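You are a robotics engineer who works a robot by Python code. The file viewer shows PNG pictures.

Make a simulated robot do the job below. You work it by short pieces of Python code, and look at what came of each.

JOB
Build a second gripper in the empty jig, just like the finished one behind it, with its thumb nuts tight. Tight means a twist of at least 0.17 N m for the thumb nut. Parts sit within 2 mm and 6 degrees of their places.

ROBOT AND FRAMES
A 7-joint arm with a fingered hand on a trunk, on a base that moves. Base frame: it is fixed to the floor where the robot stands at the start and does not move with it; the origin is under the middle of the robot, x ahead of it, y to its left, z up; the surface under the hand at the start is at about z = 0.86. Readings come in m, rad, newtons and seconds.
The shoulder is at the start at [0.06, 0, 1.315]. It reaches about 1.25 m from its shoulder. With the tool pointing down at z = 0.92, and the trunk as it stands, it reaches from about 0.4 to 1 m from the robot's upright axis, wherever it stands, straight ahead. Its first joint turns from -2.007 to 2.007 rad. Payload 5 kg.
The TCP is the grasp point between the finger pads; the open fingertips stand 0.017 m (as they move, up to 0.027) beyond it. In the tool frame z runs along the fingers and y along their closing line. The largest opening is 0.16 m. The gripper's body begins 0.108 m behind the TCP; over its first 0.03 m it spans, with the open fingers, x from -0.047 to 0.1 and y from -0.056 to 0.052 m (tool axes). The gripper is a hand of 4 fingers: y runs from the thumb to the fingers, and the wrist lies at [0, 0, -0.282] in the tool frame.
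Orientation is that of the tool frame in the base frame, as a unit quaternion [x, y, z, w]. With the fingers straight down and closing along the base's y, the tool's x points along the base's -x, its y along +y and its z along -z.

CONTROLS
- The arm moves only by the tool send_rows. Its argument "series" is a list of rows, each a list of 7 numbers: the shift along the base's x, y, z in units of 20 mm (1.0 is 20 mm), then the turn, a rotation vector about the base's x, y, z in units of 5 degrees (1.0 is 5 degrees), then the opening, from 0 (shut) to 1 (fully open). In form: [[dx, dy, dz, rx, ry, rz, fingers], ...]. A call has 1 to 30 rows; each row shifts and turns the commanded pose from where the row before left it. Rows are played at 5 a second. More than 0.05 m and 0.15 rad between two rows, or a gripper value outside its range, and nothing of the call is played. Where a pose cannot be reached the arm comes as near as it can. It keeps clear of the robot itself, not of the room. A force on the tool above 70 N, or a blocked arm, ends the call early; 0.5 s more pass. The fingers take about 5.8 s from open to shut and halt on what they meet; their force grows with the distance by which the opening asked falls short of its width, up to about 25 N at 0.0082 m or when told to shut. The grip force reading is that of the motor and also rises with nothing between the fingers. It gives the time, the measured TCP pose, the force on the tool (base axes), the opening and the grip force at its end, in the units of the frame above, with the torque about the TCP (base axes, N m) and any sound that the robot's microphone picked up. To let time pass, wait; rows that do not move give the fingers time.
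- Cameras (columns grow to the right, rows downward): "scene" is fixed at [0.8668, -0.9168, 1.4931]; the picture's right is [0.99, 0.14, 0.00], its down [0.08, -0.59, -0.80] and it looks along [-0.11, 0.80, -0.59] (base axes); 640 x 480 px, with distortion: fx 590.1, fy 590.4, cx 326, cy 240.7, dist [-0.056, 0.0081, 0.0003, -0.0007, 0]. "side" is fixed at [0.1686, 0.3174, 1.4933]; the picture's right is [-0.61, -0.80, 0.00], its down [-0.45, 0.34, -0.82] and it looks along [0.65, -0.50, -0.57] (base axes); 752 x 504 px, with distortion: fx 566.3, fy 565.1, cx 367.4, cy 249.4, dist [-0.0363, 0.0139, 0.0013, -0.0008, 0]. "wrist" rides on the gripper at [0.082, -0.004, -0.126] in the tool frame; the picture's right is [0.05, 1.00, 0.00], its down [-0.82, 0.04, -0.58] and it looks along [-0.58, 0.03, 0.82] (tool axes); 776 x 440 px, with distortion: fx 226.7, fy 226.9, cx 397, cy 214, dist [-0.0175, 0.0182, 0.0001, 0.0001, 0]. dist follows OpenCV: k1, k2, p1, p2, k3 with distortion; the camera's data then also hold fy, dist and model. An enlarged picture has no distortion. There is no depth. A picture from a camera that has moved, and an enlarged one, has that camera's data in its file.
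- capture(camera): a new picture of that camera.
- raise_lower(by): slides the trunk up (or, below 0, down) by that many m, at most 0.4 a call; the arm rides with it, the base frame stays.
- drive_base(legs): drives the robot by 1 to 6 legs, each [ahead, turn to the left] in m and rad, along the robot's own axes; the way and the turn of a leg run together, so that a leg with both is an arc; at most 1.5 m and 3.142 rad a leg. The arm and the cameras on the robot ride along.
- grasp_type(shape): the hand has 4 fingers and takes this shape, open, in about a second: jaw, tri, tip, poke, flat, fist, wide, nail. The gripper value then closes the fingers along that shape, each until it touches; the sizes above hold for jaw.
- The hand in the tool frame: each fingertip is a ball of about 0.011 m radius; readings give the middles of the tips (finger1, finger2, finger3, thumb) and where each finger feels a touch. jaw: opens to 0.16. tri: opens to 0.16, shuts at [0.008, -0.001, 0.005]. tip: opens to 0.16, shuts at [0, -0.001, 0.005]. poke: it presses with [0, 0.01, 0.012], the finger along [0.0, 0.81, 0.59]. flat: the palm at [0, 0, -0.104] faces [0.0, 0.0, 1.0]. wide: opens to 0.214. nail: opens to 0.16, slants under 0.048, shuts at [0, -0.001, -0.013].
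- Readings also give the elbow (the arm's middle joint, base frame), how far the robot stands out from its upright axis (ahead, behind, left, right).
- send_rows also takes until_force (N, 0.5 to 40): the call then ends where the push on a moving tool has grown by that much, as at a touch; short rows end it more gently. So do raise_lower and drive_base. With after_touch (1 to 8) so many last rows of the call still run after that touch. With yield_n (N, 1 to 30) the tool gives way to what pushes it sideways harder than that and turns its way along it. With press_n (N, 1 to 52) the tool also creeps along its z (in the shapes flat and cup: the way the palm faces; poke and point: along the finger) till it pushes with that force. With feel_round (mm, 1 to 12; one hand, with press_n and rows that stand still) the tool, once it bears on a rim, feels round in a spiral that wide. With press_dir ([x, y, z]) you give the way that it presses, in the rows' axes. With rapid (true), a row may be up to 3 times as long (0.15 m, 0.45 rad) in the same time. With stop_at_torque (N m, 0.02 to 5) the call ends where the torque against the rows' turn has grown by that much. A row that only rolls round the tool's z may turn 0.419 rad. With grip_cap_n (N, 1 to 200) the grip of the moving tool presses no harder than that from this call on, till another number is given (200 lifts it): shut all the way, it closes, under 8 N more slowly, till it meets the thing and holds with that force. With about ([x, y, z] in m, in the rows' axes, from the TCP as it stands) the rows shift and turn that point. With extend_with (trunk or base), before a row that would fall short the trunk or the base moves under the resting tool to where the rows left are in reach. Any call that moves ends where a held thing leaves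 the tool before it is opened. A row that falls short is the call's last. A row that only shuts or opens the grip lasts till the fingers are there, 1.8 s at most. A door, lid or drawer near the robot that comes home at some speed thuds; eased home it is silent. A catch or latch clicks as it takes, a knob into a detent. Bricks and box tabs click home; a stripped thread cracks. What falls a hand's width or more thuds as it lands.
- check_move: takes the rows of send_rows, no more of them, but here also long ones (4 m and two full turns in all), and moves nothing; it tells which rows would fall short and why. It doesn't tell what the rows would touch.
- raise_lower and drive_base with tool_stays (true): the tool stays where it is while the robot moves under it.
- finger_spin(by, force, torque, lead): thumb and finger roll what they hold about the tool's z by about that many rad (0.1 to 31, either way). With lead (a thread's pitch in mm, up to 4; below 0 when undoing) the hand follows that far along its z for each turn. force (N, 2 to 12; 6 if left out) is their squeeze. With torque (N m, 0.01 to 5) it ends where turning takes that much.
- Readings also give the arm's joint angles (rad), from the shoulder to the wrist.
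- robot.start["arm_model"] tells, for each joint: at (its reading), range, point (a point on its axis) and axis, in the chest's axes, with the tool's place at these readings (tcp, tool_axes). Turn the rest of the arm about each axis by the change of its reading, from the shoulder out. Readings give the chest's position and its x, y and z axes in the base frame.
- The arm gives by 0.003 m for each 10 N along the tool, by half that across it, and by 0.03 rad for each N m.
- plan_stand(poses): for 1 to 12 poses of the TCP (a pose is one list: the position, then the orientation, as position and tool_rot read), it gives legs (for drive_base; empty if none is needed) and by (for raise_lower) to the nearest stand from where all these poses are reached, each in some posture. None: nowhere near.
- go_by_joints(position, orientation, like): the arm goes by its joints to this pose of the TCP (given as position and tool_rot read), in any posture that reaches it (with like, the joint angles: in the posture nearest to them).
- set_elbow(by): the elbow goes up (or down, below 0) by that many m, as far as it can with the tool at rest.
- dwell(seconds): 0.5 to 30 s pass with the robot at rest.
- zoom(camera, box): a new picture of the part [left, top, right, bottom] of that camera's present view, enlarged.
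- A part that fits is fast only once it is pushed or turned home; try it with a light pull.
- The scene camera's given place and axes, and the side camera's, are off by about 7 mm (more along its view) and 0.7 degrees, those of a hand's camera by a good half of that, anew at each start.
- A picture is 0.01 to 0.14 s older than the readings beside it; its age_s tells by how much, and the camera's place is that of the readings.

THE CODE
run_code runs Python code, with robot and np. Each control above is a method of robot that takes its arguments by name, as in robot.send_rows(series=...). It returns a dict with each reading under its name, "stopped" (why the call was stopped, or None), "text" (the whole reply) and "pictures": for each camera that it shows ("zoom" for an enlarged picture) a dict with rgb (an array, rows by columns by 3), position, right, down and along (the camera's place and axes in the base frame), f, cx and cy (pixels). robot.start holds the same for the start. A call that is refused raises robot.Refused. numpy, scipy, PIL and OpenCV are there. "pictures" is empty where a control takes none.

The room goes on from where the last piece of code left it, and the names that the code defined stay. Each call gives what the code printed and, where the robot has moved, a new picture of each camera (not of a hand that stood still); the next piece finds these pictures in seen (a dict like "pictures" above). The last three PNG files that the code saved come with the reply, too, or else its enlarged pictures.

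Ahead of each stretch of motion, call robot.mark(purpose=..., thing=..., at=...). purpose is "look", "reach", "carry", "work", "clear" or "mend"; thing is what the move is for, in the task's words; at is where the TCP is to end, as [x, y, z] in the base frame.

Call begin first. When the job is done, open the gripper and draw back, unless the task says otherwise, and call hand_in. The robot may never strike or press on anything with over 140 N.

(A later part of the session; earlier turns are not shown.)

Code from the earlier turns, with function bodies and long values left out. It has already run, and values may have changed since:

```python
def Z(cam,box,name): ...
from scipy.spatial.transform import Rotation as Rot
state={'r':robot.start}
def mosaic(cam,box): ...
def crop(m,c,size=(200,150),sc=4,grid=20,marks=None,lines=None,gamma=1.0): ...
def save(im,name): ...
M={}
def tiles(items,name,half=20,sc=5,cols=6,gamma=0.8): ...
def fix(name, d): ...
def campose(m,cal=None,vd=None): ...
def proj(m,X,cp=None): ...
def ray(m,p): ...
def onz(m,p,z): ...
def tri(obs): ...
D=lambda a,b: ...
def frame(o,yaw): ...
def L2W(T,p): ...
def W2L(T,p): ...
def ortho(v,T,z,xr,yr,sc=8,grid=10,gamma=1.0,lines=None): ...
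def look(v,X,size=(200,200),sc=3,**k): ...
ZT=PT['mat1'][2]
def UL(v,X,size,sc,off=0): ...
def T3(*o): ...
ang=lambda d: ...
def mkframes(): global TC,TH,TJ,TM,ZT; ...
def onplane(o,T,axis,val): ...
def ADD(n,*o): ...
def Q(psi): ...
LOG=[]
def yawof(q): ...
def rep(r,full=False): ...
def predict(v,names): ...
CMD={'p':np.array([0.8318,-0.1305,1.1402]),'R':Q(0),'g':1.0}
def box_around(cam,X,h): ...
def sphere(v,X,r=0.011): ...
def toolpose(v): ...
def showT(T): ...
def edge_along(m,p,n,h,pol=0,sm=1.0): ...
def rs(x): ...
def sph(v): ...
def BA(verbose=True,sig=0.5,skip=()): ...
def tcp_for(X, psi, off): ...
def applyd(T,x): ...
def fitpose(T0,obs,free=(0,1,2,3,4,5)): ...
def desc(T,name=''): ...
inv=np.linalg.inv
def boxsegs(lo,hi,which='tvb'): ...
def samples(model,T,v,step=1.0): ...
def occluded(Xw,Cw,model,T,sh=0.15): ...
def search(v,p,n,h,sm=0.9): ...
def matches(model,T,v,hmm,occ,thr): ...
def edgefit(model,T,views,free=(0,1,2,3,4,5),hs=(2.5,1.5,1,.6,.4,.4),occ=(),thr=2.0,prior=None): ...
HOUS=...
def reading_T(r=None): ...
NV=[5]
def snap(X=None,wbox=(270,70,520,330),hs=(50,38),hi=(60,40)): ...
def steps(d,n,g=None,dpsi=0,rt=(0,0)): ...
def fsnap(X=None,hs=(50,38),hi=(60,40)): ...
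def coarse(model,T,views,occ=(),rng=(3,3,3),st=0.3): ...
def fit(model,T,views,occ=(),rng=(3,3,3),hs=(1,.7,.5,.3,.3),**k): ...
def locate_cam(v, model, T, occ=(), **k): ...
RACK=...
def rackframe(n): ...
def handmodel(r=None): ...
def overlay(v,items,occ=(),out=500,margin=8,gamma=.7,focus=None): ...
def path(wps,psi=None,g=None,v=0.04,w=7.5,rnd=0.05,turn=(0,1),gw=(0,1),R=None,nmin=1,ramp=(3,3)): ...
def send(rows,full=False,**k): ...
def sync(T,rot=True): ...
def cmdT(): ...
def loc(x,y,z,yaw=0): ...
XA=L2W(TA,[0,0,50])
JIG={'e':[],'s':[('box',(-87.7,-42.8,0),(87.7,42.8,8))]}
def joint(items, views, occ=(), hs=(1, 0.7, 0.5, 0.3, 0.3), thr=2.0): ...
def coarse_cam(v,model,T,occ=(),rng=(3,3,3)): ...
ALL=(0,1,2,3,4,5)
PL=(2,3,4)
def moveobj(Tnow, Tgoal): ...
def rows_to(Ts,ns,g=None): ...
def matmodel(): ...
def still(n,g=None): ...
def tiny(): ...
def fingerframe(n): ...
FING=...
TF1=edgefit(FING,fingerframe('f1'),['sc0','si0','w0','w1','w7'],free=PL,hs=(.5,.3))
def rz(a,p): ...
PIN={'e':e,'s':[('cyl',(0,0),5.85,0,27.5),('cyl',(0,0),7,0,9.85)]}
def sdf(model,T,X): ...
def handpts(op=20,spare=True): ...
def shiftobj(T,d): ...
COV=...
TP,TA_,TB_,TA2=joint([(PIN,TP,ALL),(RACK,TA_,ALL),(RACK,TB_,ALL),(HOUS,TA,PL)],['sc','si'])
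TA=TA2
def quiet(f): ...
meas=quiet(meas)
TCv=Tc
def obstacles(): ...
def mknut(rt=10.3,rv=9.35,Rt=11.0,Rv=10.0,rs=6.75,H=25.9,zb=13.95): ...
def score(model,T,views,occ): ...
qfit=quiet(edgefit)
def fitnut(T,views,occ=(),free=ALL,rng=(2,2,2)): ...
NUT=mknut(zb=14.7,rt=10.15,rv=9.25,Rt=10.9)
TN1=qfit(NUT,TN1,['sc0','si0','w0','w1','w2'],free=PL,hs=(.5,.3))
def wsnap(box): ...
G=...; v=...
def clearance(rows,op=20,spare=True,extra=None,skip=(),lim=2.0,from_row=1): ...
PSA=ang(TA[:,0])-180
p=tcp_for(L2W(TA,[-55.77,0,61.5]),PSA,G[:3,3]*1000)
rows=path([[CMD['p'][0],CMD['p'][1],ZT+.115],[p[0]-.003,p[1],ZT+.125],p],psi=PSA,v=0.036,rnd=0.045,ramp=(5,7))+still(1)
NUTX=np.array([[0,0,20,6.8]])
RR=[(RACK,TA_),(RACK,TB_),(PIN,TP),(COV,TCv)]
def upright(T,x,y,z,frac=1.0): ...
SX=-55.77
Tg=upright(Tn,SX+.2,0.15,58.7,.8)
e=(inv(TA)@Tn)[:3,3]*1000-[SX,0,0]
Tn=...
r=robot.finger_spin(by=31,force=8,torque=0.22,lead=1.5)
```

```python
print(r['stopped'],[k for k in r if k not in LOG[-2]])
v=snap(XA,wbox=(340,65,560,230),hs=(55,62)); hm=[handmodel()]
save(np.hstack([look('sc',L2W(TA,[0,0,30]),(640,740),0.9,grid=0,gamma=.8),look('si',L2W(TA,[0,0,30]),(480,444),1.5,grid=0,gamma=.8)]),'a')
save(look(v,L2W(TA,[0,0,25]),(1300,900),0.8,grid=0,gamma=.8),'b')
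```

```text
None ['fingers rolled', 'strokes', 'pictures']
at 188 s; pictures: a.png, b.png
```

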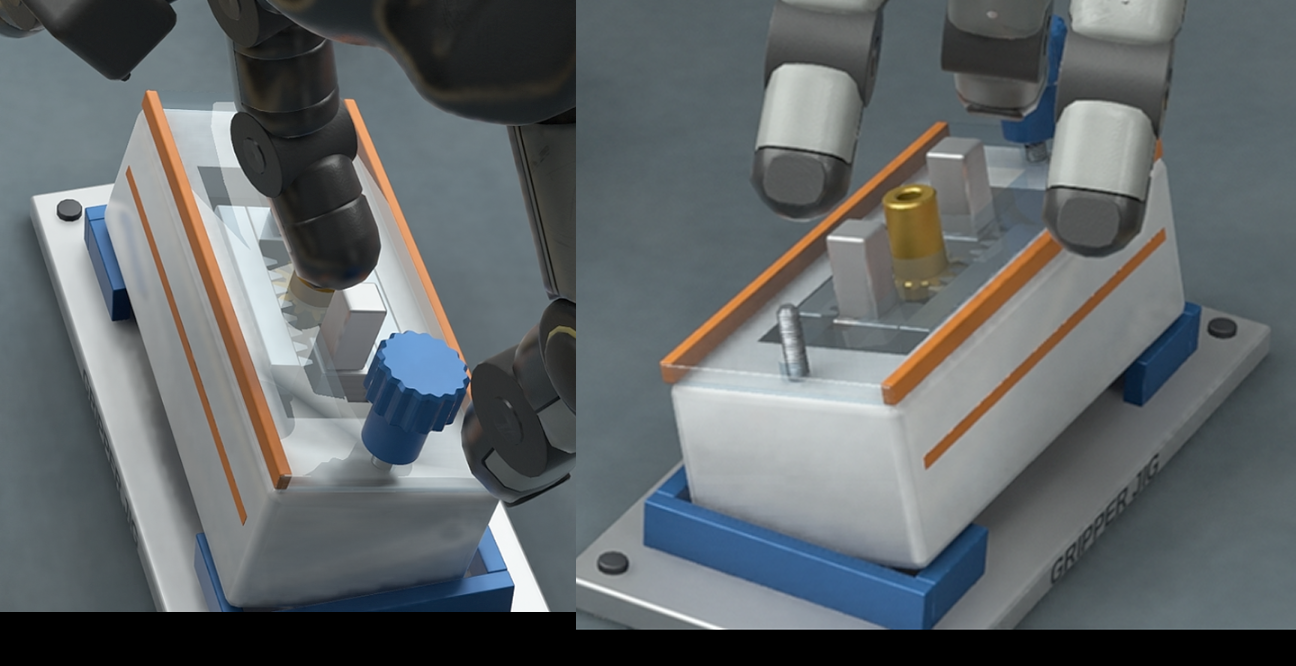

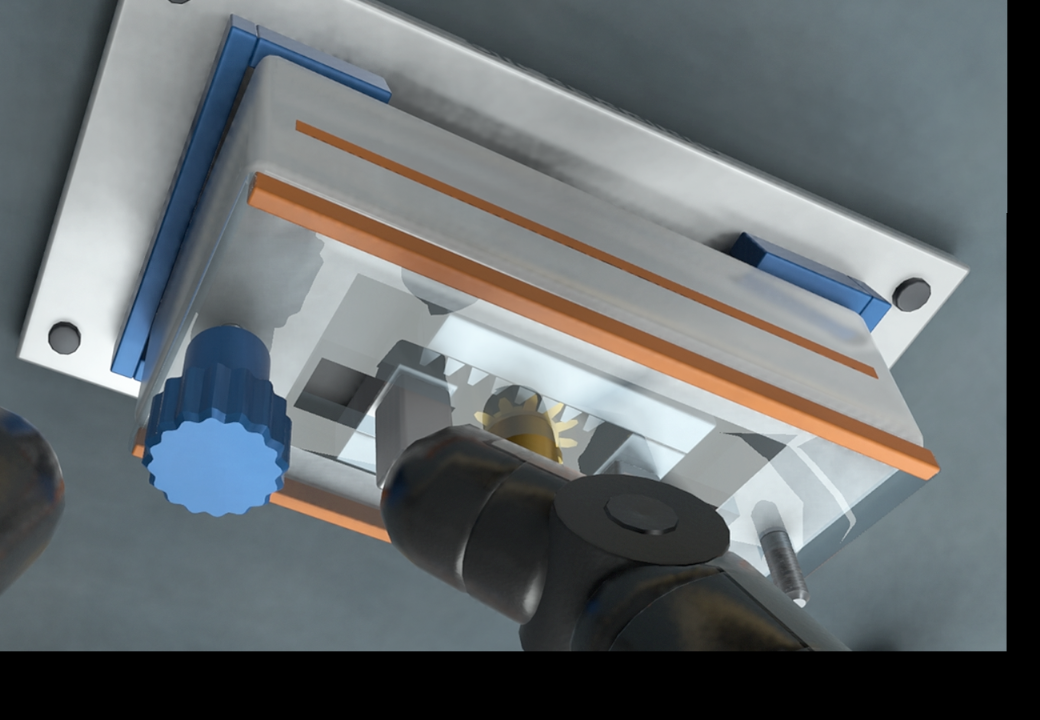

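```python
c=UL('sc',L2W(TA,[0,0,30]),(640,740),0.9); s=UL('si',L2W(TA,[0,0,30]),(480,444),1.5,576)
ob=[([63.7,27.5,45.3],)+c(151,91),([-63.7,27.5,45.3],)+c(284,476),([63.7,-27.5,45.3],)+c(349,100),([63.7,27.5,45.3],)+s(889,387),([63.7,-27.5,45.3],)+s(666,363),([-63.7,-27.5,45.3],)+s(942,123),([55.77,0,57.1],)+s(787,307)]
TH3=fitpose(TA,ob); desc(inv(TJ)@TH3)
TH3,Tc3=joint([(HOUS,TH3,ALL),(COV,TH3@loc(0,0,40.2),ALL)],['sc','si'],hm); desc(inv(TJ)@TH3,'housing in jig'); desc(inv(TH3)@Tc3,'cover')
coarse_cam(v,JIG,TJ,hm+[(HOUS,TH3)])
TH3,Tc3,_=joint([(HOUS,TH3,ALL),(COV,Tc3,ALL),(JIG,TJ,())],['sc','si',v],hm); desc(inv(TJ)@TH3,'housing in jig'); desc(inv(TH3)@Tc3,'cover')
for x in(64,-64):
    for y in (29,-29): print((x,y),W2L(TJ,L2W(TH3,[x,y,0])).round(1))
Tn=fitnut(TH3@loc(SX,0,46.5),['sc',v],hm); desc(inv(TH3)@Tn,'nut')
for nm,x,a in[('A',22,180),('B',-22,0)]:
    T_=fit(RACK,TH3@loc(x,0,30,a),['sc','si',v],hm+[(HOUS,TH3),(NUT,Tn)],rng=(2,2,.5)); desc(inv(TH3)@T_,'rack'+nm); globals()['T3'+nm]=T_
print('nut head in tool',W2L(toolpose(v),L2W(Tn,[0,0,20])))
save(np.hstack([overlay(u,[(HOUS,TH3),(COV,Tc3),(NUT,Tn),(RACK,T3A),(RACK,T3B)],hm,out=520,margin=10) for u in ['sc','si']]),'a')
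```

```text
fit rms 0.85
 [ 0.22  4.29 14.03] yaw,pitch,roll [-1.14 -0.02 13.15]
  joint [(0, 'sc', 134, 0.2), (0, 'si', 195, 0.5), (1, 'sc', 534, 0.32), (1, 'si', 548, 0.14)]
housing in jig [ 0.05  4.51 14.56] yaw,pitch,roll [-1.04 -0.1  12.96]
cover [ 0.33 -0.61 40.21] yaw,pitch,roll [-0.11  0.15  0.36]
  joint [(0, 'sc', 134, 0.13), (0, 'si', 195, 0.54), (0, 'w42', 140, 0.11), (1, 'sc', 535, 0.31), (1, 'si', 527, 0.15), (1, 'w42', 489, 0.4), (2, 'sc', 110, 0.68), (2, 'si', 145, 0.77), (2, 'w42', 138, 0.23)]
  vd [ 2.5  1.2  2.7  1.2 -0.5 -1.1] tool [ 895.54 -425.88  960.74] psi 38.42 [ 1.02 -0.81]
housing in jig [ 0.08  4.47 14.57] yaw,pitch,roll [-1.01 -0.1  12.87]
cover [ 0.48 -0.64 40.18] yaw,pitch,roll [-0.08  0.11  0.38]
(64, 29) [64.6 31.6 21.1]
(64, -29) [ 63.6 -24.9   8.2]
(-64, 29) [-63.4  33.9  20.9]
(-64, -29) [-64.4 -22.7   8. ]
nut [-55.88  -0.08  47.92] yaw,pitch,roll [23.51 -0.07  0.7 ]
  edgefit {'sc': (127, 0.34), 'si': (222, 0.69), 'w42': (124, 0.35)}
rackA [23.14 -1.7  29.78] yaw,pitch,roll [179.33   0.45   0.65]
  edgefit {'sc': (125, 0.8), 'si': (153, 0.71), 'w42': (82, 0.48)}
rackB [-21.16  -0.2   29.97] yaw,pitch,roll [-0.34 -0.43  0.65]
nut head in tool [ 0.7119 -1.2174 19.4751]
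at 188 s; pictures: a.png
```

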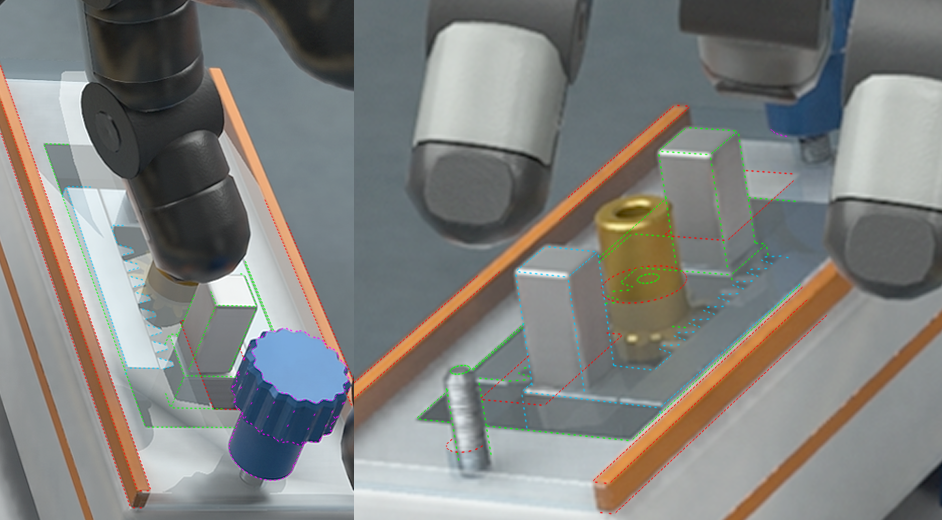

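```python
TA0=TA.copy()
TA=TH3; TA_=T3A; TB_=T3B; TCv=Tc3; TN2=Tn; TP=TH3@loc(0,0,30)
sync(toolpose(v)); CMD['g']=0.0456/.16
Gh=np.eye(4); Gh[:3,:3]=Rot.from_euler('x',180,degrees=True).as_matrix(); Gh[:3,3]=[0,0,.0265]   # tool in housing frame
Tt=TH3@Gh; showT(Tt)
robot.mark(purpose='mend',thing='gripper housing',at=Tt[:3,3].tolist())
rows=path([CMD['p']+[0,0,.03]],psi=38.4,v=0.012,ramp=(2,2)); clearance(rows,45,lim=0)
r=send(rows)
r=robot.grasp_type(shape='jaw'); rep(r); CMD['g']=1.0
vel=np.minimum(1,np.minimum(np.arange(15)+1,15-np.arange(15))/3); vel=vel/vel.sum()*250.6
rows=[[0,0,0,0,0,a/5,0.08/.16] for a in vel]; clearance(rows,125,False)
print(robot.check_move(series=rows)['text'])
r=send(rows); print(r['joint angles'],r['elbow']); tiny()
```

```text
tool [ 868.64 -377.28  901.04] psi -70.80 [-4.14 12.19]
{'housing': (22.9, 1, 'spare'), 'rackA': (22.7, 1, 'spare'), 'rackB': (18.4, 1, 'finger'), 'n2': (16.8, 1, 'thumb')} rows 4
t 189.2 pos [ 895.3 -426.9  989.9] psi 38.43 tilt [ 0.15 -0.43] F [0.6, -1.0, 0.0] T [0.0, 0.02, -0.04] open 0.0456 grip 0.1 stopped None {"joints allow a turn about the tool's z of": [0.0, -6.283]}
   cmd [ 895.5 -425.9  990.7] 38.4 [-0. -0.] rows 4
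t 190.1 pos [ 895.3 -426.9  989.7] psi 38.43 tilt [ 0.15 -0.43] F [-0.3, -0.5, 0.4] T [-0.01, 0.0, 0.02] open 0.1593 grip 0.0 stopped None {}
{} rows 15
every row is in reach
fingertips at the last pose, as now bent (base frame): [[0.972, -0.368, 0.984], [0.98, -0.397, 0.983], [0.992, -0.425, 0.984], [0.81, -0.456, 0.986]]
t 193.7 pos [ 896.  -426.1  990.2] psi -70.87 tilt [-0.44  0.17] F [-0.5, -0.1, 0.4] T [0.01, 0.07, 0.02] open 0.08 grip 0.1 stopped None {"joints allow a turn about the tool's z of": [4.363, -2.618]}
   cmd [ 895.5 -425.9  990.7] -71.0 [0. 0.] rows 15
[0.386, 1.054, -0.274, 1.23, 0.297, 0.894, -1.047] [0.5971, -0.1807, 1.5289]
at 194 s; pictures: scene, wrist, side
```

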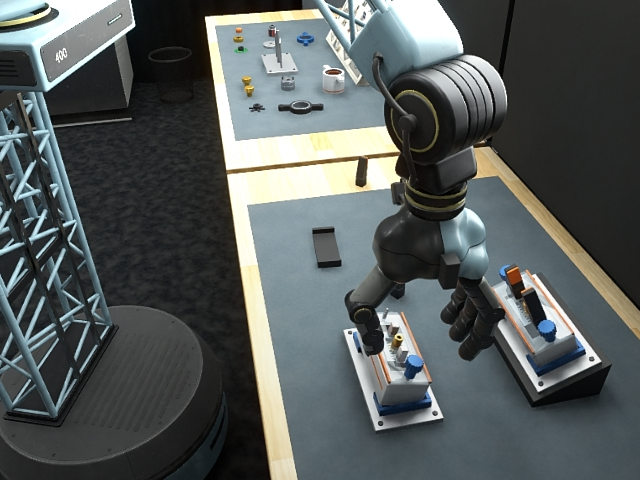

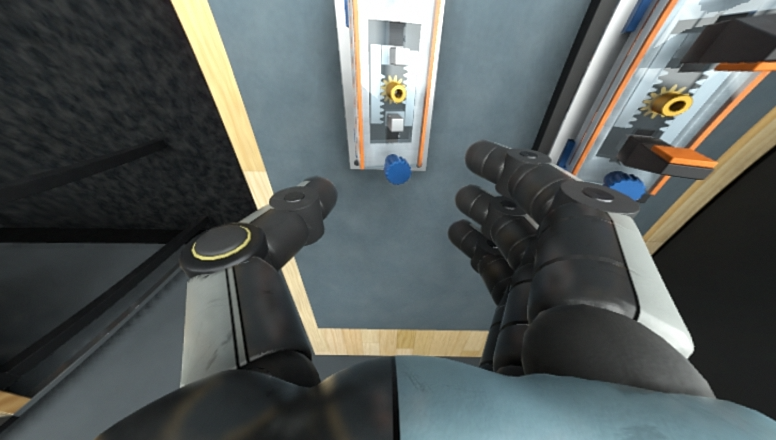

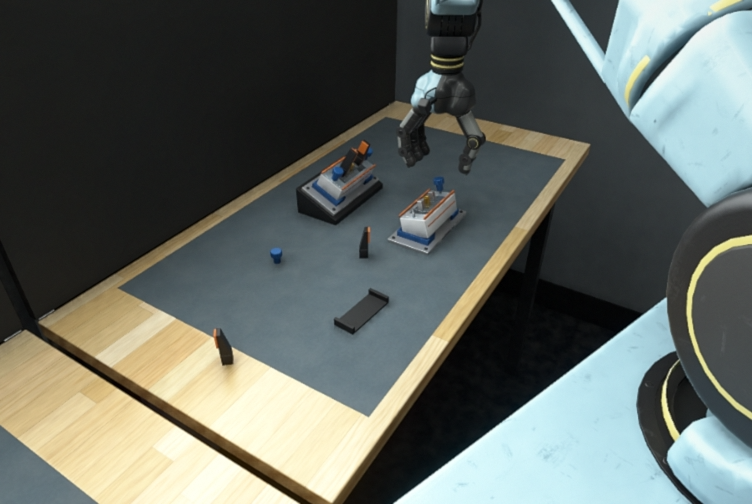

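```python
v=snap(XA,wbox=(335,0,464,190),hs=(55,62)); hm=[handmodel()]
coarse_cam(v,HOUS,TH3,hm)
TH3,Tc3,_=joint([(HOUS,TH3,ALL),(COV,Tc3,ALL),(JIG,TJ,())],['sc','si',v],hm+[(NUT,Tn)]); desc(inv(TJ)@TH3,'housing in jig'); TA=TH3
save(ortho(v,TH3,39.9,(-45,45),(-22,22),10,5),'a')
sync(toolpose(v)); Tt=TH3@Gh
rows=path([L2W(TH3,[-4,0,92]),Tt[:3,3]],R=Rot.from_matrix(Tt[:3,:3]),g=0.070/.16,v=0.016,w=4,rnd=0.025,turn=(0,.5),gw=(.6,1),ramp=(2,5))+still(1,.07/.16)
clearance(rows,72,False,lim=1)
r=send(rows)
v=wsnap((335,60,464,280)); hm=[handmodel()]
coarse_cam(v,HOUS,TH3,hm); joint([(HOUS,TH3,()),(COV,Tc3,())],[v],hm+[(NUT,Tn)]); e=W2L(toolpose(v),L2W(TH3,[0,0,26.5])); print(e)
if abs(e[0])<2.5 and abs(e[1])<1.6 and abs(e[2])<2:
    r=send([[0,0,0,0,0,0,0]]); print(r['fingertips'])
```

```text
joint [(0, 'sc', 177, 0.2), (0, 'si', 245, 0.33), (0, 'w43', 247, 0.3), (1, 'sc', 511, 0.33), (1, 'si', 763, 0.23), (1, 'w43', 695, 0.31), (2, 'sc', 74, 0.73), (2, 'si', 144, 0.75), (2, 'w43', 46, 0.91)]
  vd [ 0.1 -1.  -0.4 -0.3  0.1 -2.7] tool [ 895.92 -426.64  989.9 ] psi -70.81 [-0.41  0.17]
housing in jig [-0.13  4.6  14.78] yaw,pitch,roll [-1.12  0.15 13.01]
{'jig': (5.5, 11, 'finger'), 'housing': (6.5, 11, 'finger'), 'rackA': (18.5, 7, 'thumb'), 'rackB': (16.7, 8, 'finger'), 'pin': (24.9, 7, 'finger'), 'cover': (5.7, 7, 'finger'), 'table': (13.2, 10, 'finger')} rows 12
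t 196.4 pos [ 870.1 -377.9  902.8] psi -70.65 tilt [-4.43 12.01] F [0.3, 0.1, 0.5] T [0.0, -0.04, 0.01] open 0.0703 grip 0.1 stopped None {"joints allow a turn about the tool's z of": [4.363, -2.618]}
   cmd [ 868.6 -377.4  901.2] -70.91 [-4.39 12.24] rows 12
  joint [(0, 'w44', 271, 0.59), (1, 'w44', 685, 0.47)]
  vd [-0.6 -1.2  1.9 -0.4  0.5 -1.6] tool [ 869.02 -377.69  901.37] psi -70.86 [-4.39 12.06]
[ 0.4027 -0.2597  0.2077]
t 197.9 pos [ 869.8 -378.   902.6] psi -70.65 tilt [-4.43 12.01] F [-0.9, 0.3, 0.2] T [-0.02, -0.05, -0.02] open 0.0519 grip 24.7 stopped None {'mean force': [0.2, 0.06, -0.05], 'touch': [[0.0288, 0.029, 0.0061], [-0.0005, 0.0297, 0.0061], [-0.0291, 0.029, 0.006], [0.0005, -0.0292, 0.0043]], "joints allow a turn about the tool's z of": [4.363, -2.618]}
   cmd [ 868.6 -377.4  901.2] -70.91 [-4.39 12.24] rows 1
[[0.0302, 0.0365, 0.0061], [-0.0006, 0.0368, 0.0075], [-0.0297, 0.0368, 0.0063], [0.0001, -0.0377, 0.0045]]
at 198 s; pictures: scene, wrist, side, a.png
```

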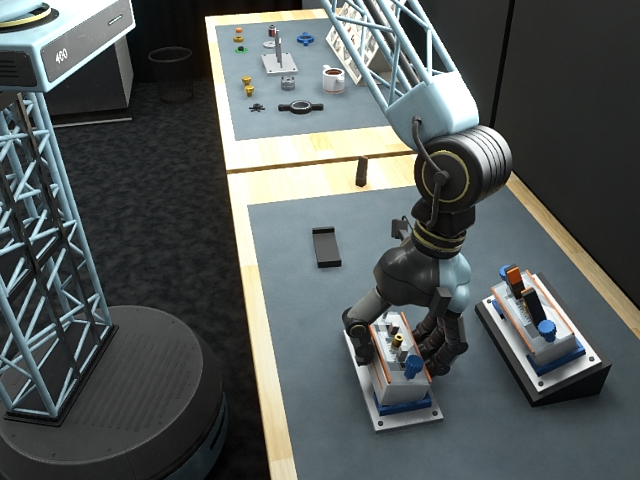

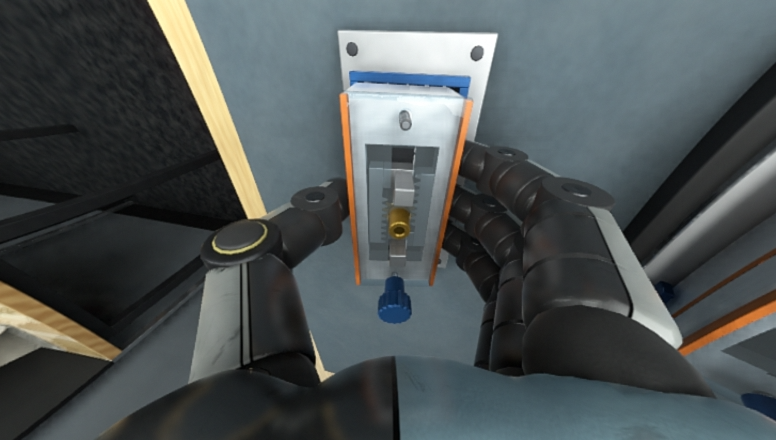

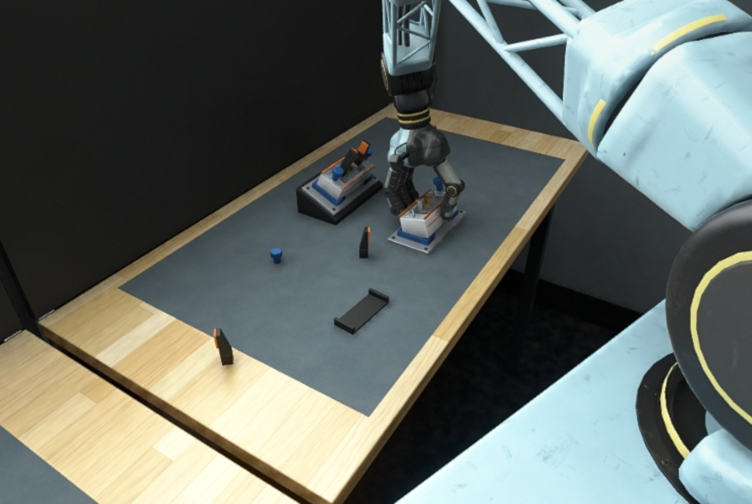

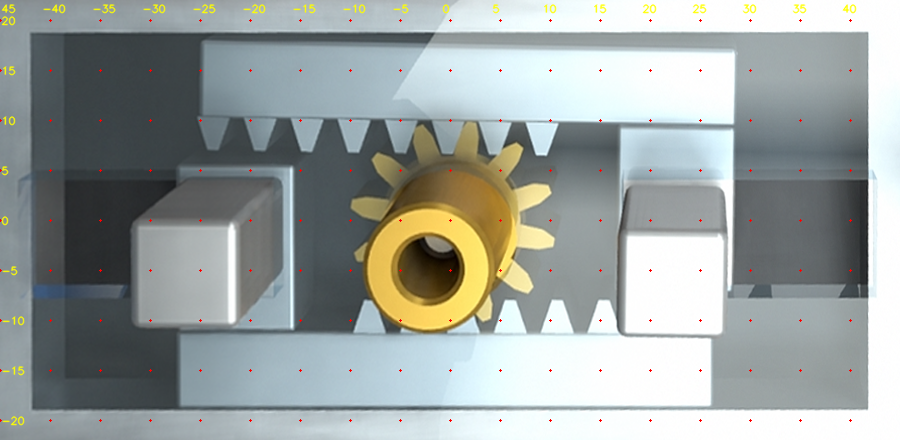

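```python
sync(toolpose(v))
T1=TH3.copy(); T1[:3,3]+=TJ[:3,:3]@np.array([0,-.0005,.0045])
r=send(rows_to([moveobj(TH3,T1),moveobj(TH3,TJ@loc(0,0,24))],[2,7])+still(2))
rel={n:inv(TH3)@T_ for n,T_ in dict(c=Tc3,n=Tn,a=T3A,b=T3B).items()}
def meash(Tg,rng=(2,2,2)):
    global v,hm
    v=snap(XA,wbox=(335,40,464,280),hs=(50,62)); hm=[handmodel()]
    T=qfit(HOUS,coarse(HOUS,Tg,['sc','si'],hm+[(NUT,Tg@rel['n'])],rng),['sc','si'],occ=hm+[(NUT,Tg@rel['n'])],hs=(1,.7,.5,.3))
    coarse_cam(v,HOUS,T,hm)
    T,Tc_,_=quiet(joint)([(HOUS,T,ALL),(COV,T@rel['c'],ALL),(JIG,TJ,())],['sc','si',v],hm+[(NUT,T@rel['n'])]); desc(inv(TJ)@T,'housing in jig'); desc(inv(T)@Tc_,'cover'); rel['c']=inv(T)@Tc_
    return T
Th=meash(TJ@loc(0,0,23))
e=(inv(TJ)@Th)[:3,3]*1000
if np.hypot(e[0],e[1])<2.5 and e[2]>20.5:
    sync(toolpose(v))
    r=send(rows_to([moveobj(Th,TJ@loc(.15*e[0],.15*e[1],21.5)),moveobj(Th,TJ@loc(.15*e[0],.15*e[1],10)),moveobj(Th,TJ@loc(.15*e[0],.15*e[1],6.8))],[2,4,2])+still(1),until_force=6.5)
    Th=meash(TJ@loc(0,0,8.2))
save(np.hstack([overlay(u,[(HOUS,Th),(JIG,TJ)],hm,out=400,margin=30) for u in ['sc','si']]),'a')
```

```text
t 200.4 pos [ 868.1 -378.   911.3] psi -69.96 tilt [-0.07 -0.09] F [-0.1, -0.2, -4.9] T [0.0, -0.03, -0.01] open 0.0523 grip 25.0 stopped None {'mean force': [-0.02, -0.04, -5.2], 'touch': [[0.0298, 0.0291, 0.0062], [-0.0004, 0.0286, 0.0061], [-0.0296, 0.0295, 0.006], [0.0005, -0.0291, 0.0046]], "joints allow a turn about the tool's z of": [4.538, -2.793]}
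   cmd [ 867.6 -378.   911.3] -69.75 [ 0.   -0.18] rows 11
  vd [-1.1 -0.7  1.5  0.1 -1.  -1.1] tool [ 867.35 -377.62  911.5 ] psi -69.97 [ 0.14 -0.09]
housing in jig [ 0.48  0.11 24.07] yaw,pitch,roll [-0.14 -0.2   0.27]
cover [ 0.41 -0.57 40.19] yaw,pitch,roll [ 0.02 -0.1   0.32]
t 202.3 pos [ 866.7 -378.6  896.4] psi -69.96 tilt [ 0.27 -0.61] F [0.2, -1.3, -1.3] T [0.02, -0.01, 0.0] open 0.0523 grip 25.0 stopped None {'touch': [[0.0303, 0.0288, 0.0065], [0.0002, 0.029, 0.0057], [-0.0299, 0.0293, 0.0062], [-0.0003, -0.029, 0.0035]], "joints allow a turn about the tool's z of": [4.538, -2.793]}
   cmd [ 867.4 -377.9  894.2] -69.83 [ 0.05 -0.41] rows 9
  vd [ 0.9  0.  -0.6 -0.5 -0.8 -1.6] tool [ 867.29 -378.78  895.56] psi -69.95 [ 0.11 -0.68]
housing in jig [-0.65  0.28  8.29] yaw,pitch,roll [-0.1   0.05 -0.37]
cover [ 0.38 -0.57 40.19] yaw,pitch,roll [ 0.04 -0.05  0.34]
at 202 s; pictures: scene, wrist, side, a.png
```

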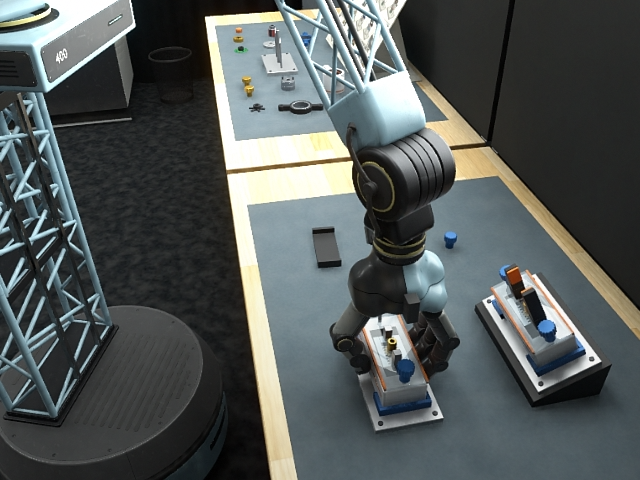

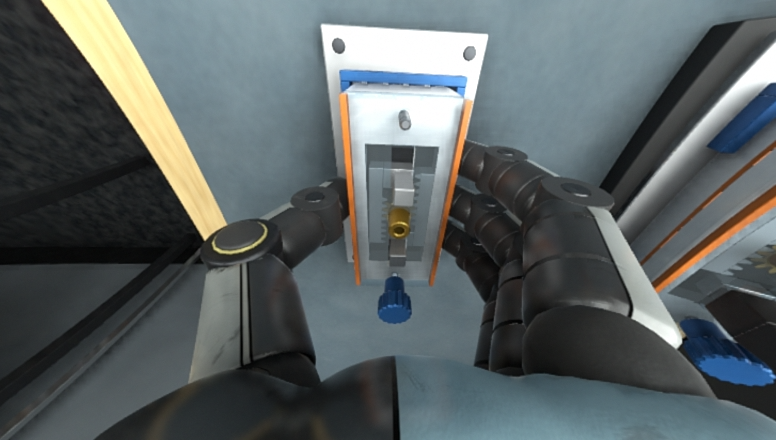

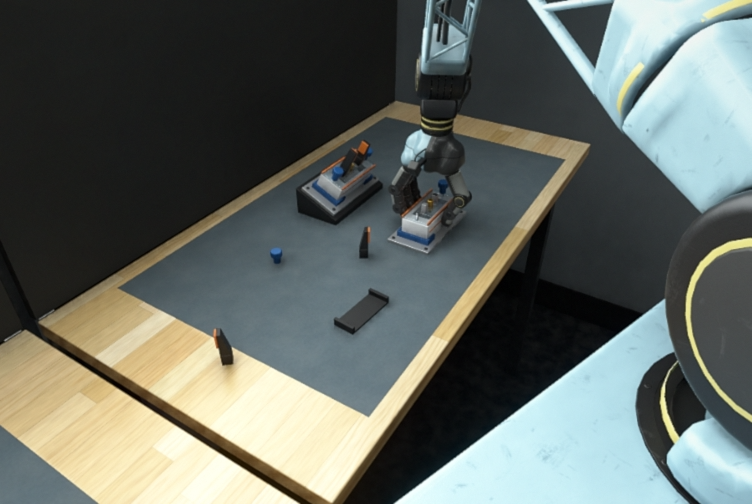

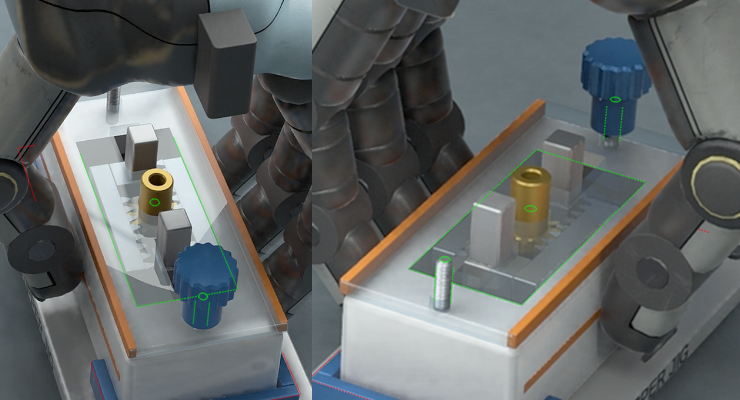

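```python
def setH(T):
    global TA,TA_,TB_,TCv,TN2,TP,RR
    TA=T; TA_=T@rel['a']; TB_=T@rel['b']; TCv=T@rel['c']; TN2=T@rel['n']; TP=T@rel['p']
    RR=[(RACK,TA_),(RACK,TB_),(PIN,TP),(COV,TCv),(NUT,TN2)]
rel['p']=loc(0,-.2,29.9,19); rel['a']=loc(22.8,-1.1,29.9,179.1); rel['b']=loc(-21.4,-.35,29.9,0); setH(Th)
sync(toolpose(v))
psi=-40; tgt=tcp_for(L2W(TN1,[0,0,20.0]),psi,[0,-0.3,5.1])
p=CMD['p']; up=np.array([0.85,-0.31,ZT+0.13])
robot.mark(purpose='clear',thing='gripper housing',at=up.tolist())
r=send([[0,0,0,0,0,0,0.070/0.16]])
rows=path([[p[0],p[1],ZT+0.125],up],psi=-60,g=0.09/0.16,v=0.024,rnd=0.025,ramp=(4,2),turn=(.5,1)); clearance(rows,70,False)
r=send(rows)
robot.mark(purpose='reach',thing='second thumb nut',at=tgt.tolist())
r=robot.grasp_type(shape='tip'); rep(r); CMD['g']=1.0
rows=path([tgt+[0,0,.10],tgt+[0,0,.028]],psi=psi,g=0.034/0.16,v=0.017,gw=(0,0.01),rnd=0.05,ramp=(2,3))+still(1,0.034/.16); clearance(rows,100)
r=send(rows); print(r['joint angles'])
v=snap(XA,wbox=(335,140,464,213),hs=(50,62)); hm=[handmodel()]
coarse_cam(v,NUT,TN1,hm); joint([(NUT,TN1,())],[v],hm); Tt=toolpose(v); desc(inv(Tt)@TN1,'in tool')
Ts=joint([(HOUS,TA,ALL),(COV,TCv,ALL),(NUT,TN2,ALL),(RACK,TA_,PL),(RACK,TB_,PL)],['sc','si'],hm); desc(inv(TJ)@Ts[0],'housing')
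for n,T_ in zip('cnab',Ts[1:]): rel[n]=inv(Ts[0])@T_; desc(rel[n],n)
setH(Ts[0])
save(np.hstack([overlay(v,[(NUT,TN1)],out=400,margin=3),overlay('sc',[(HOUS,TA)]+RR,out=400,margin=14)]),'a')
```

```text
t 204.1 pos [ 866.9 -378.7  896.3] psi -69.96 tilt [ 0.18 -0.54] F [-0.5, -0.8, -0.1] T [0.03, 0.01, -0.01] open 0.0695 grip 0.2 stopped None {'mean force': [-0.2, 0.27, -0.35], "joints allow a turn about the tool's z of": [4.538, -2.793]}
   cmd [ 867.3 -378.8  895.6] -69.95 [ 0.11 -0.68] rows 1
{'jig': (17.8, 1, 'thumb'), 'housing': (5.3, 1, 'thumb'), 'rackA': (16.6, 1, 'thumb'), 'rackB': (16.0, 1, 'finger'), 'pin': (24.2, 1, 'finger'), 'cover': (5.1, 2, 'finger')} rows 9
t 206.4 pos [ 850.9 -309.1  987.8] psi -59.59 tilt [-0.44  0.38] F [-0.1, -0.7, -0.3] T [0.03, -0.05, -0.01] open 0.0892 grip 0.1 stopped None {"joints allow a turn about the tool's z of": [4.712, -2.793]}
   cmd [ 850.  -310.   990.6] -60.0 [-0.  0.] rows 9
t 207.3 pos [ 851.3 -308.6  987.8] psi -59.59 tilt [-0.38  0.48] F [0.0, 0.4, -0.2] T [0.01, 0.01, 0.03] open 0.1592 grip 0.0 stopped None {}
{'model': (23.9, 1, 'spare')} rows 22
t 212.0 pos [954.5 -72.  911.5] psi -39.77 tilt [-0.25  0.33] F [-0.5, 0.2, 0.2] T [-0.02, -0.02, 0.0] open 0.0356 grip 0.0 stopped None {"joints allow a turn about the tool's z of": [4.712, -2.618]}
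   cmd [954.3 -72.5 913.7] -40.0 [0. 0.] rows 22
[0.014, 1.059, -0.124, 1.408, 0.162, 0.688, -1.077]
  joint [(0, 'w47', 139, 0.64)]
  vd [-0.4  0.2  0.   0.9  0.8 -0.3] tool [954.66 -72.54 910.96] psi -39.79 [-0.27  0.25]
in tool [ 0.26 -0.21 50.34] yaw,pitch,roll [ 144.47    0.23 -179.71]
  joint [(0, 'sc', 238, 0.44), (0, 'si', 254, 0.17), (1, 'sc', 770, 0.25), (1, 'si', 768, 0.09), (2, 'sc', 156, 0.44), (2, 'si', 165, 0.37), (3, 'sc', 251, 0.26), (3, 'si', 250, 0.49), (4, 'sc', 204, 0.34), (4, 'si', 194, 0.93)]
housing [-0.52  0.19  8.27] yaw,pitch,roll [-0.05 -0.08 -0.44]
c [ 0.43 -0.59 40.23] yaw,pitch,roll [-0.01  0.09  0.37]
n [-55.79  -0.03  47.82] yaw,pitch,roll [23.72 -0.1   0.55]
a [22.41 -1.32 29.86] yaw,pitch,roll [178.96  -0.13  -0.06]
b [-21.65  -0.33  29.96] yaw,pitch,roll [0.19 0.12 0.06]
at 212 s; pictures: scene, wrist, side, a.png
```

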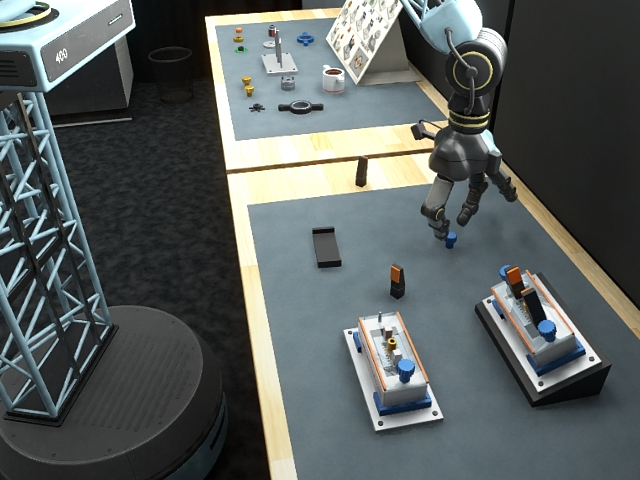

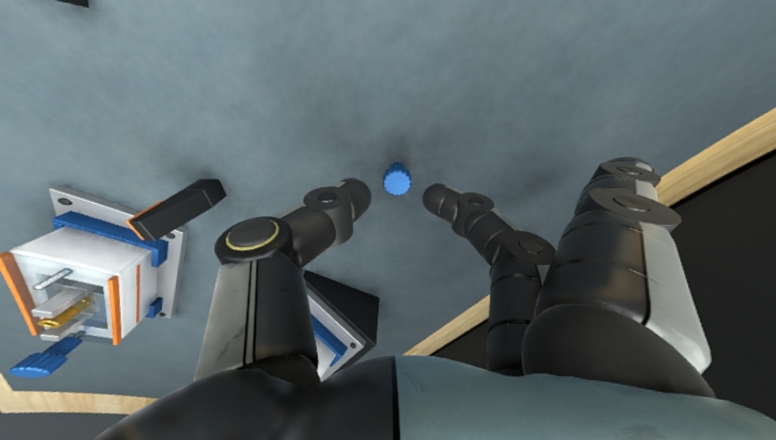

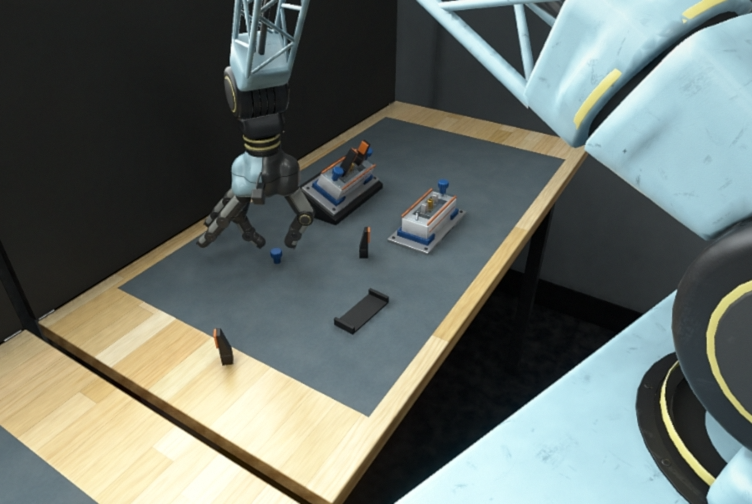

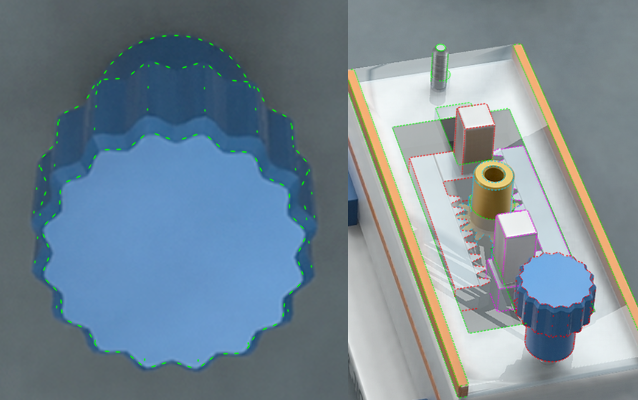

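```python
HP=TJ@loc(-0.52,0.1,8.22,-0.05)
Ts=joint([(HOUS,HP,PL),(COV,HP@loc(.43,-.59,40.2),PL),(NUT,TN2,ALL),(RACK,TA_,PL),(RACK,TB_,PL)],['sc','si'],hm); desc(inv(TJ)@Ts[0],'housing')
for n,T_ in zip('cnab',Ts[1:]): rel[n]=inv(Ts[0])@T_; desc(rel[n],n)
setH(Ts[0])
sync(Tt)
r=send(path([tgt+[0,0,.012],tgt-[0,0,.0005]],psi=psi,g=0.030/0.16,v=0.009,gw=(0.0,1),ramp=(2,3))+still(1,.03/.16))
v=wsnap((335,155,464,228)); hm=[handmodel()]
coarse_cam(v,NUT,TN1,hm); joint([(NUT,TN1,())],[v],hm); Tt=toolpose(v); e=W2L(Tt,L2W(TN1,[0,0,20.])); print(e); tiny()
assert abs(e[0])<1.1 and abs(e[1]+.3)<1.5 and 3.3<e[2]<6.6
r=send([[0,0,0,0,0,0,0]],grip_cap_n=8)
v=wsnap((335,155,464,228)); hm=[handmodel()]; M[v]['vd']=M['w%d'%(NV[0]-2)]['vd']
Tn=fit(NUT,TN1,[v],hm); G=inv(toolpose(v))@Tn; desc(G,'in tool')
sync(toolpose(v)); SX=55.77
p=tcp_for(L2W(TA,[SX,0,61.5]),-20,G[:3,3]*1000)
rows=path([[CMD['p'][0],CMD['p'][1],ZT+.115],[p[0],p[1],ZT+.12],p],psi=-20,v=0.03,rnd=0.04,ramp=(5,6))+still(1)
clearance(rows,20,extra=NUTX,skip=['n1'])
robot.mark(purpose='carry',thing='second thumb nut',at=(p-[0,0,.013]).tolist())
r=send(rows)
WB=(335,120,500,280)
Tn=meas(NUT,cmdT()@G,RR,wbox=WB,rng=(3.5,3.5,3),margin=12)
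```

```text
joint [(0, 'sc', 238, 0.65), (0, 'si', 254, 0.11), (1, 'sc', 885, 0.22), (1, 'si', 882, 0.19), (2, 'sc', 156, 0.45), (2, 'si', 165, 0.37), (3, 'sc', 251, 0.26), (3, 'si', 251, 0.48), (4, 'sc', 204, 0.34), (4, 'si', 196, 0.94)]
housing [-0.55  0.47  8.22] yaw,pitch,roll [-0.07  0.    0.  ]
c [ 0.43 -0.61 40.2 ] yaw,pitch,roll [0.01 0.   0.  ]
n [-55.83   0.04  47.8 ] yaw,pitch,roll [23.74  0.01  0.12]
a [22.4  -1.36 29.95] yaw,pitch,roll [178.98  -0.04   0.38]
b [-21.66  -0.39  29.99] yaw,pitch,roll [ 0.21  0.05 -0.37]
t 213.7 pos [953.3 -72.  886.3] psi -39.77 tilt [-0.19 -0.18] F [-0.4, -0.5, 0.4] T [0.01, 0.01, 0.01] open 0.0297 grip 0.1 stopped None {"joints allow a turn about the tool's z of": [4.712, -2.618]}
   cmd [954.3 -72.5 885.2] -40.0 [0. 0.] rows 6
  joint [(0, 'w48', 137, 0.68)]
  vd [-0.3 -0.2 -0.  -1.5  0.2 -0.5] tool [954.06 -73.01 885.87] psi -39.83 [-0.31 -0.14]
[0.1578 0.2234 5.2359]
t 215.2 pos [953.3 -72.1 886.2] psi -39.77 tilt [-0.19 -0.18] F [0.2, -0.7, 0.6] T [-0.02, 0.0, -0.02] open 0.0177 grip 8.2 stopped None {'mean force': [-0.13, -0.31, 0.01], 'touch': [None, [-0.0006, 0.01, 0.0065], None, [0.0009, -0.0108, 0.0041]], "joints allow a turn about the tool's z of": [4.712, -2.618]}
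   cmd [954.3 -72.5 885.2] -40.0 [0. 0.] rows 1
  edgefit {'w49': (114, 0.43)}
in tool [ 0.12 -0.79 24.86] yaw,pitch,roll [ 145.8    -0.67 -179.86]
{'housing': (3.6, 17, 'held'), 'rackA': (14.0, 16, 'thumb'), 'f1': (17.7, 16, 'spare'), 'cover': (14.4, 17, 'held'), 'table': (8.2, 1, 'held')} rows 18
t 219.3 pos [ 847.3 -324.1  955.6] psi -20.15 tilt [0.49 0.15] F [-0.3, 0.1, -0.1] T [0.02, -0.02, 0.02] open 0.0176 grip 7.6 stopped None {'touch': [None, [-0.0013, 0.0102, 0.0065], None, [0.0005, -0.0108, 0.0043]], "joints allow a turn about the tool's z of": [5.411, -2.094]}
   cmd [ 848.2 -325.3  955.2] -20.0 [-0.  0.] rows 18
  vd [-0.4  0.6  0.2  1.7 -0.3 -1.2] tool [ 848.   -323.84  954.7 ] psi -20.20 [0.44 0.06]
in housing [57.43 -0.11 61.54] yaw,pitch,roll [-96.24   0.63   0.08]
in tool [ 0.34 -0.95 24.3 ] yaw,pitch,roll [145.9   -0.68 179.64]
at 219 s; pictures: scene, wrist, side, a.png
```

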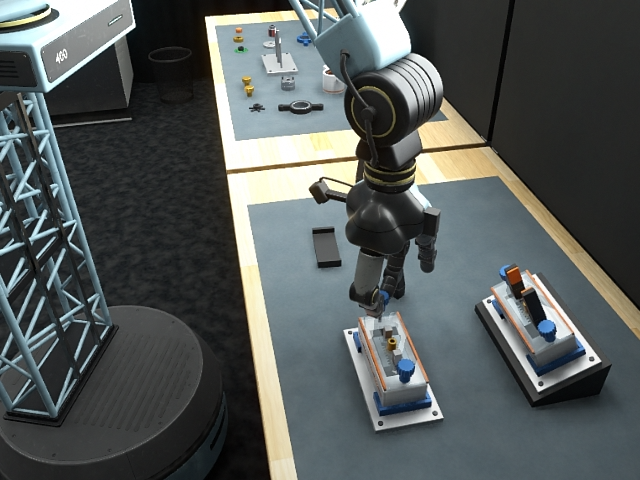

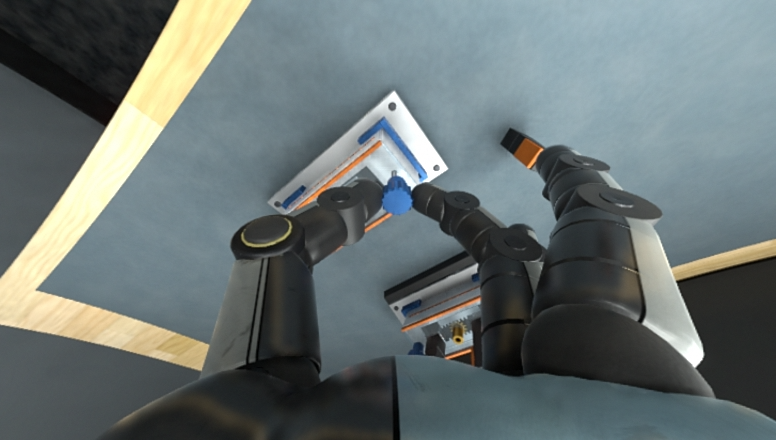

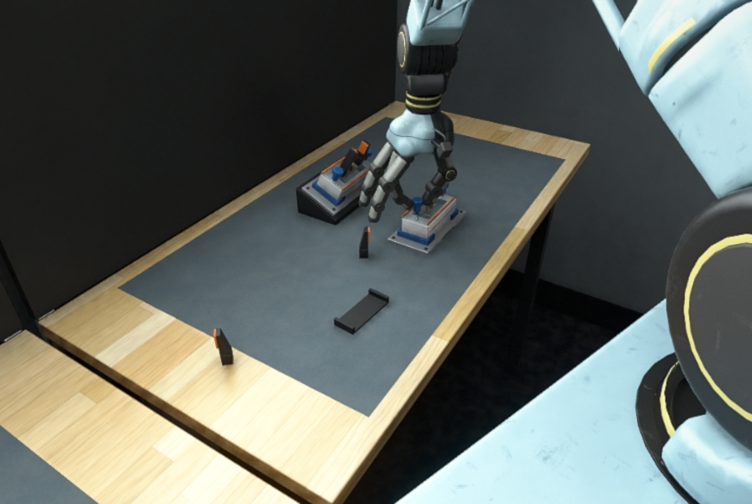

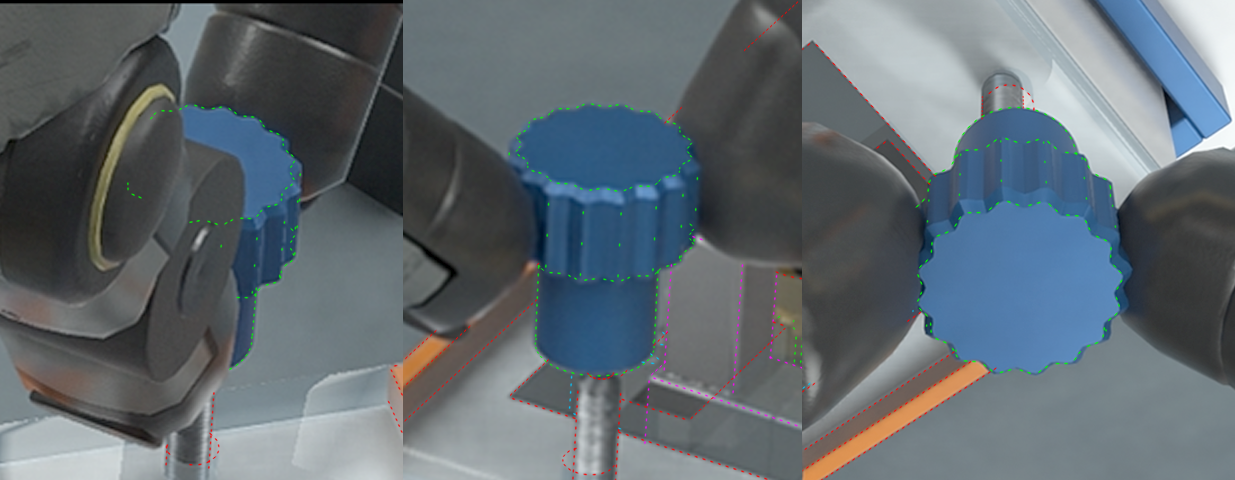

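```python
print(state['r']['fingertips'])
for z in(48.3,47.5,45.2):
    o=[]
    for a in range(-20,-60,-5):
        T=np.eye(4);T[:3,:3]=Q(a).as_matrix();T[:3,3]=L2W(TA,[SX,0,z+24.3])
        o.append(round(float(sdf(FING,TF1,L2W(T,[[30,95,5],[-30,95,5],[30,103,1]])).min()-11),1))
    print(z,o)
sync(toolpose(v))
Tg=upright(Tn,SX+.15,0,58.7,.6)
r=send(rows_to([moveobj(Tn,Tg)],[2])+still(2))
Tn=meas(NUT,Tg,RR,wbox=WB,show=False); tiny()
e=(inv(TA)@Tn)[:3,3]*1000-[SX,0,0]
if np.hypot(e[0],e[1])<1.0:
    sync(toolpose(v))
    r=send(rows_to([moveobj(Tn,shiftobj(Tn,[-.7*e[0],-.7*e[1],-.5])),moveobj(Tn,shiftobj(Tn,[-.7*e[0],-.7*e[1],48-e[2]]))],[1,7]),until_force=2.5)
    Tn=meas(NUT,shiftobj(Tn,[0,0,(r['position'][2]-toolpose(v)[2,3])*1000]),RR,wbox=WB,margin=12,rng=(2,2,3))
```

```text
[[0.0303, 0.095, 0.004], [0.0007, 0.0191, 0.0063], [-0.0303, 0.0939, 0.0046], [-0.0001, -0.0225, 0.0042]]
48.3 [7.7, 5.7, 4.1, 6.2, 11.7, 18.8, 26.5, 34.7]
47.5 [7.1, 5.0, 3.3, 5.5, 11.2, 18.4, 26.2, 34.4]
45.2 [5.2, 2.8, 1.2, 3.7, 9.9, 17.4, 25.5, 33.8]
t 220.2 pos [ 848.8 -326.6  951.5] psi -20.28 tilt [0.49 0.14] F [1.1, 0.2, 0.1] T [-0.02, -0.01, -0.04] open 0.0176 grip 8.2 stopped None {'mean force': [0.12, -0.45, -0.41], 'touch': [None, [-0.0005, 0.0104, 0.0059], None, [0.0019, -0.0114, 0.0046]], "joints allow a turn about the tool's z of": [5.411, -2.094]}
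   cmd [ 848.3 -325.3  951.9] -20.2 [ 0.48 -0.32] rows 4
  vd [-0.1 -0.8  0.4 -0.1 -0.3 -1.1] tool [ 848.43 -325.91  952.73] psi -20.22 [0.46 0.15]
in housing [55.44  0.08 59.44] yaw,pitch,roll [-96.03   0.6    0.27]
in tool [ 0.27 -0.8  24.43] yaw,pitch,roll [145.67  -0.57 179.79]
t 222.3 pos [ 848.4 -326.3  941.1] psi -20.15 tilt [0.36 0.05] F [0.4, 0.4, 1.2] T [0.03, 0.01, 0.01] open 0.0176 grip 8.1 stopped None {'touch': [None, [-0.0009, 0.0113, 0.0061], None, [0.0008, -0.0116, 0.0039]], "joints allow a turn about the tool's z of": [5.411, -2.094]}
   cmd [ 848.4 -325.7  941.3] -20.22 [0.46 0.15] rows 8
  vd [-0.1 -0.7  0.4  0.   0.8 -0.9] tool [ 848.18 -325.75  941.25] psi -20.22 [0.43 0.06]
in housing [55.76  0.11 48.43] yaw,pitch,roll [-96.01   0.17   0.04]
in tool [ 0.26 -0.64 23.96] yaw,pitch,roll [145.64  -0.22 179.61]
at 222 s; pictures: scene, wrist, side, a.png
```

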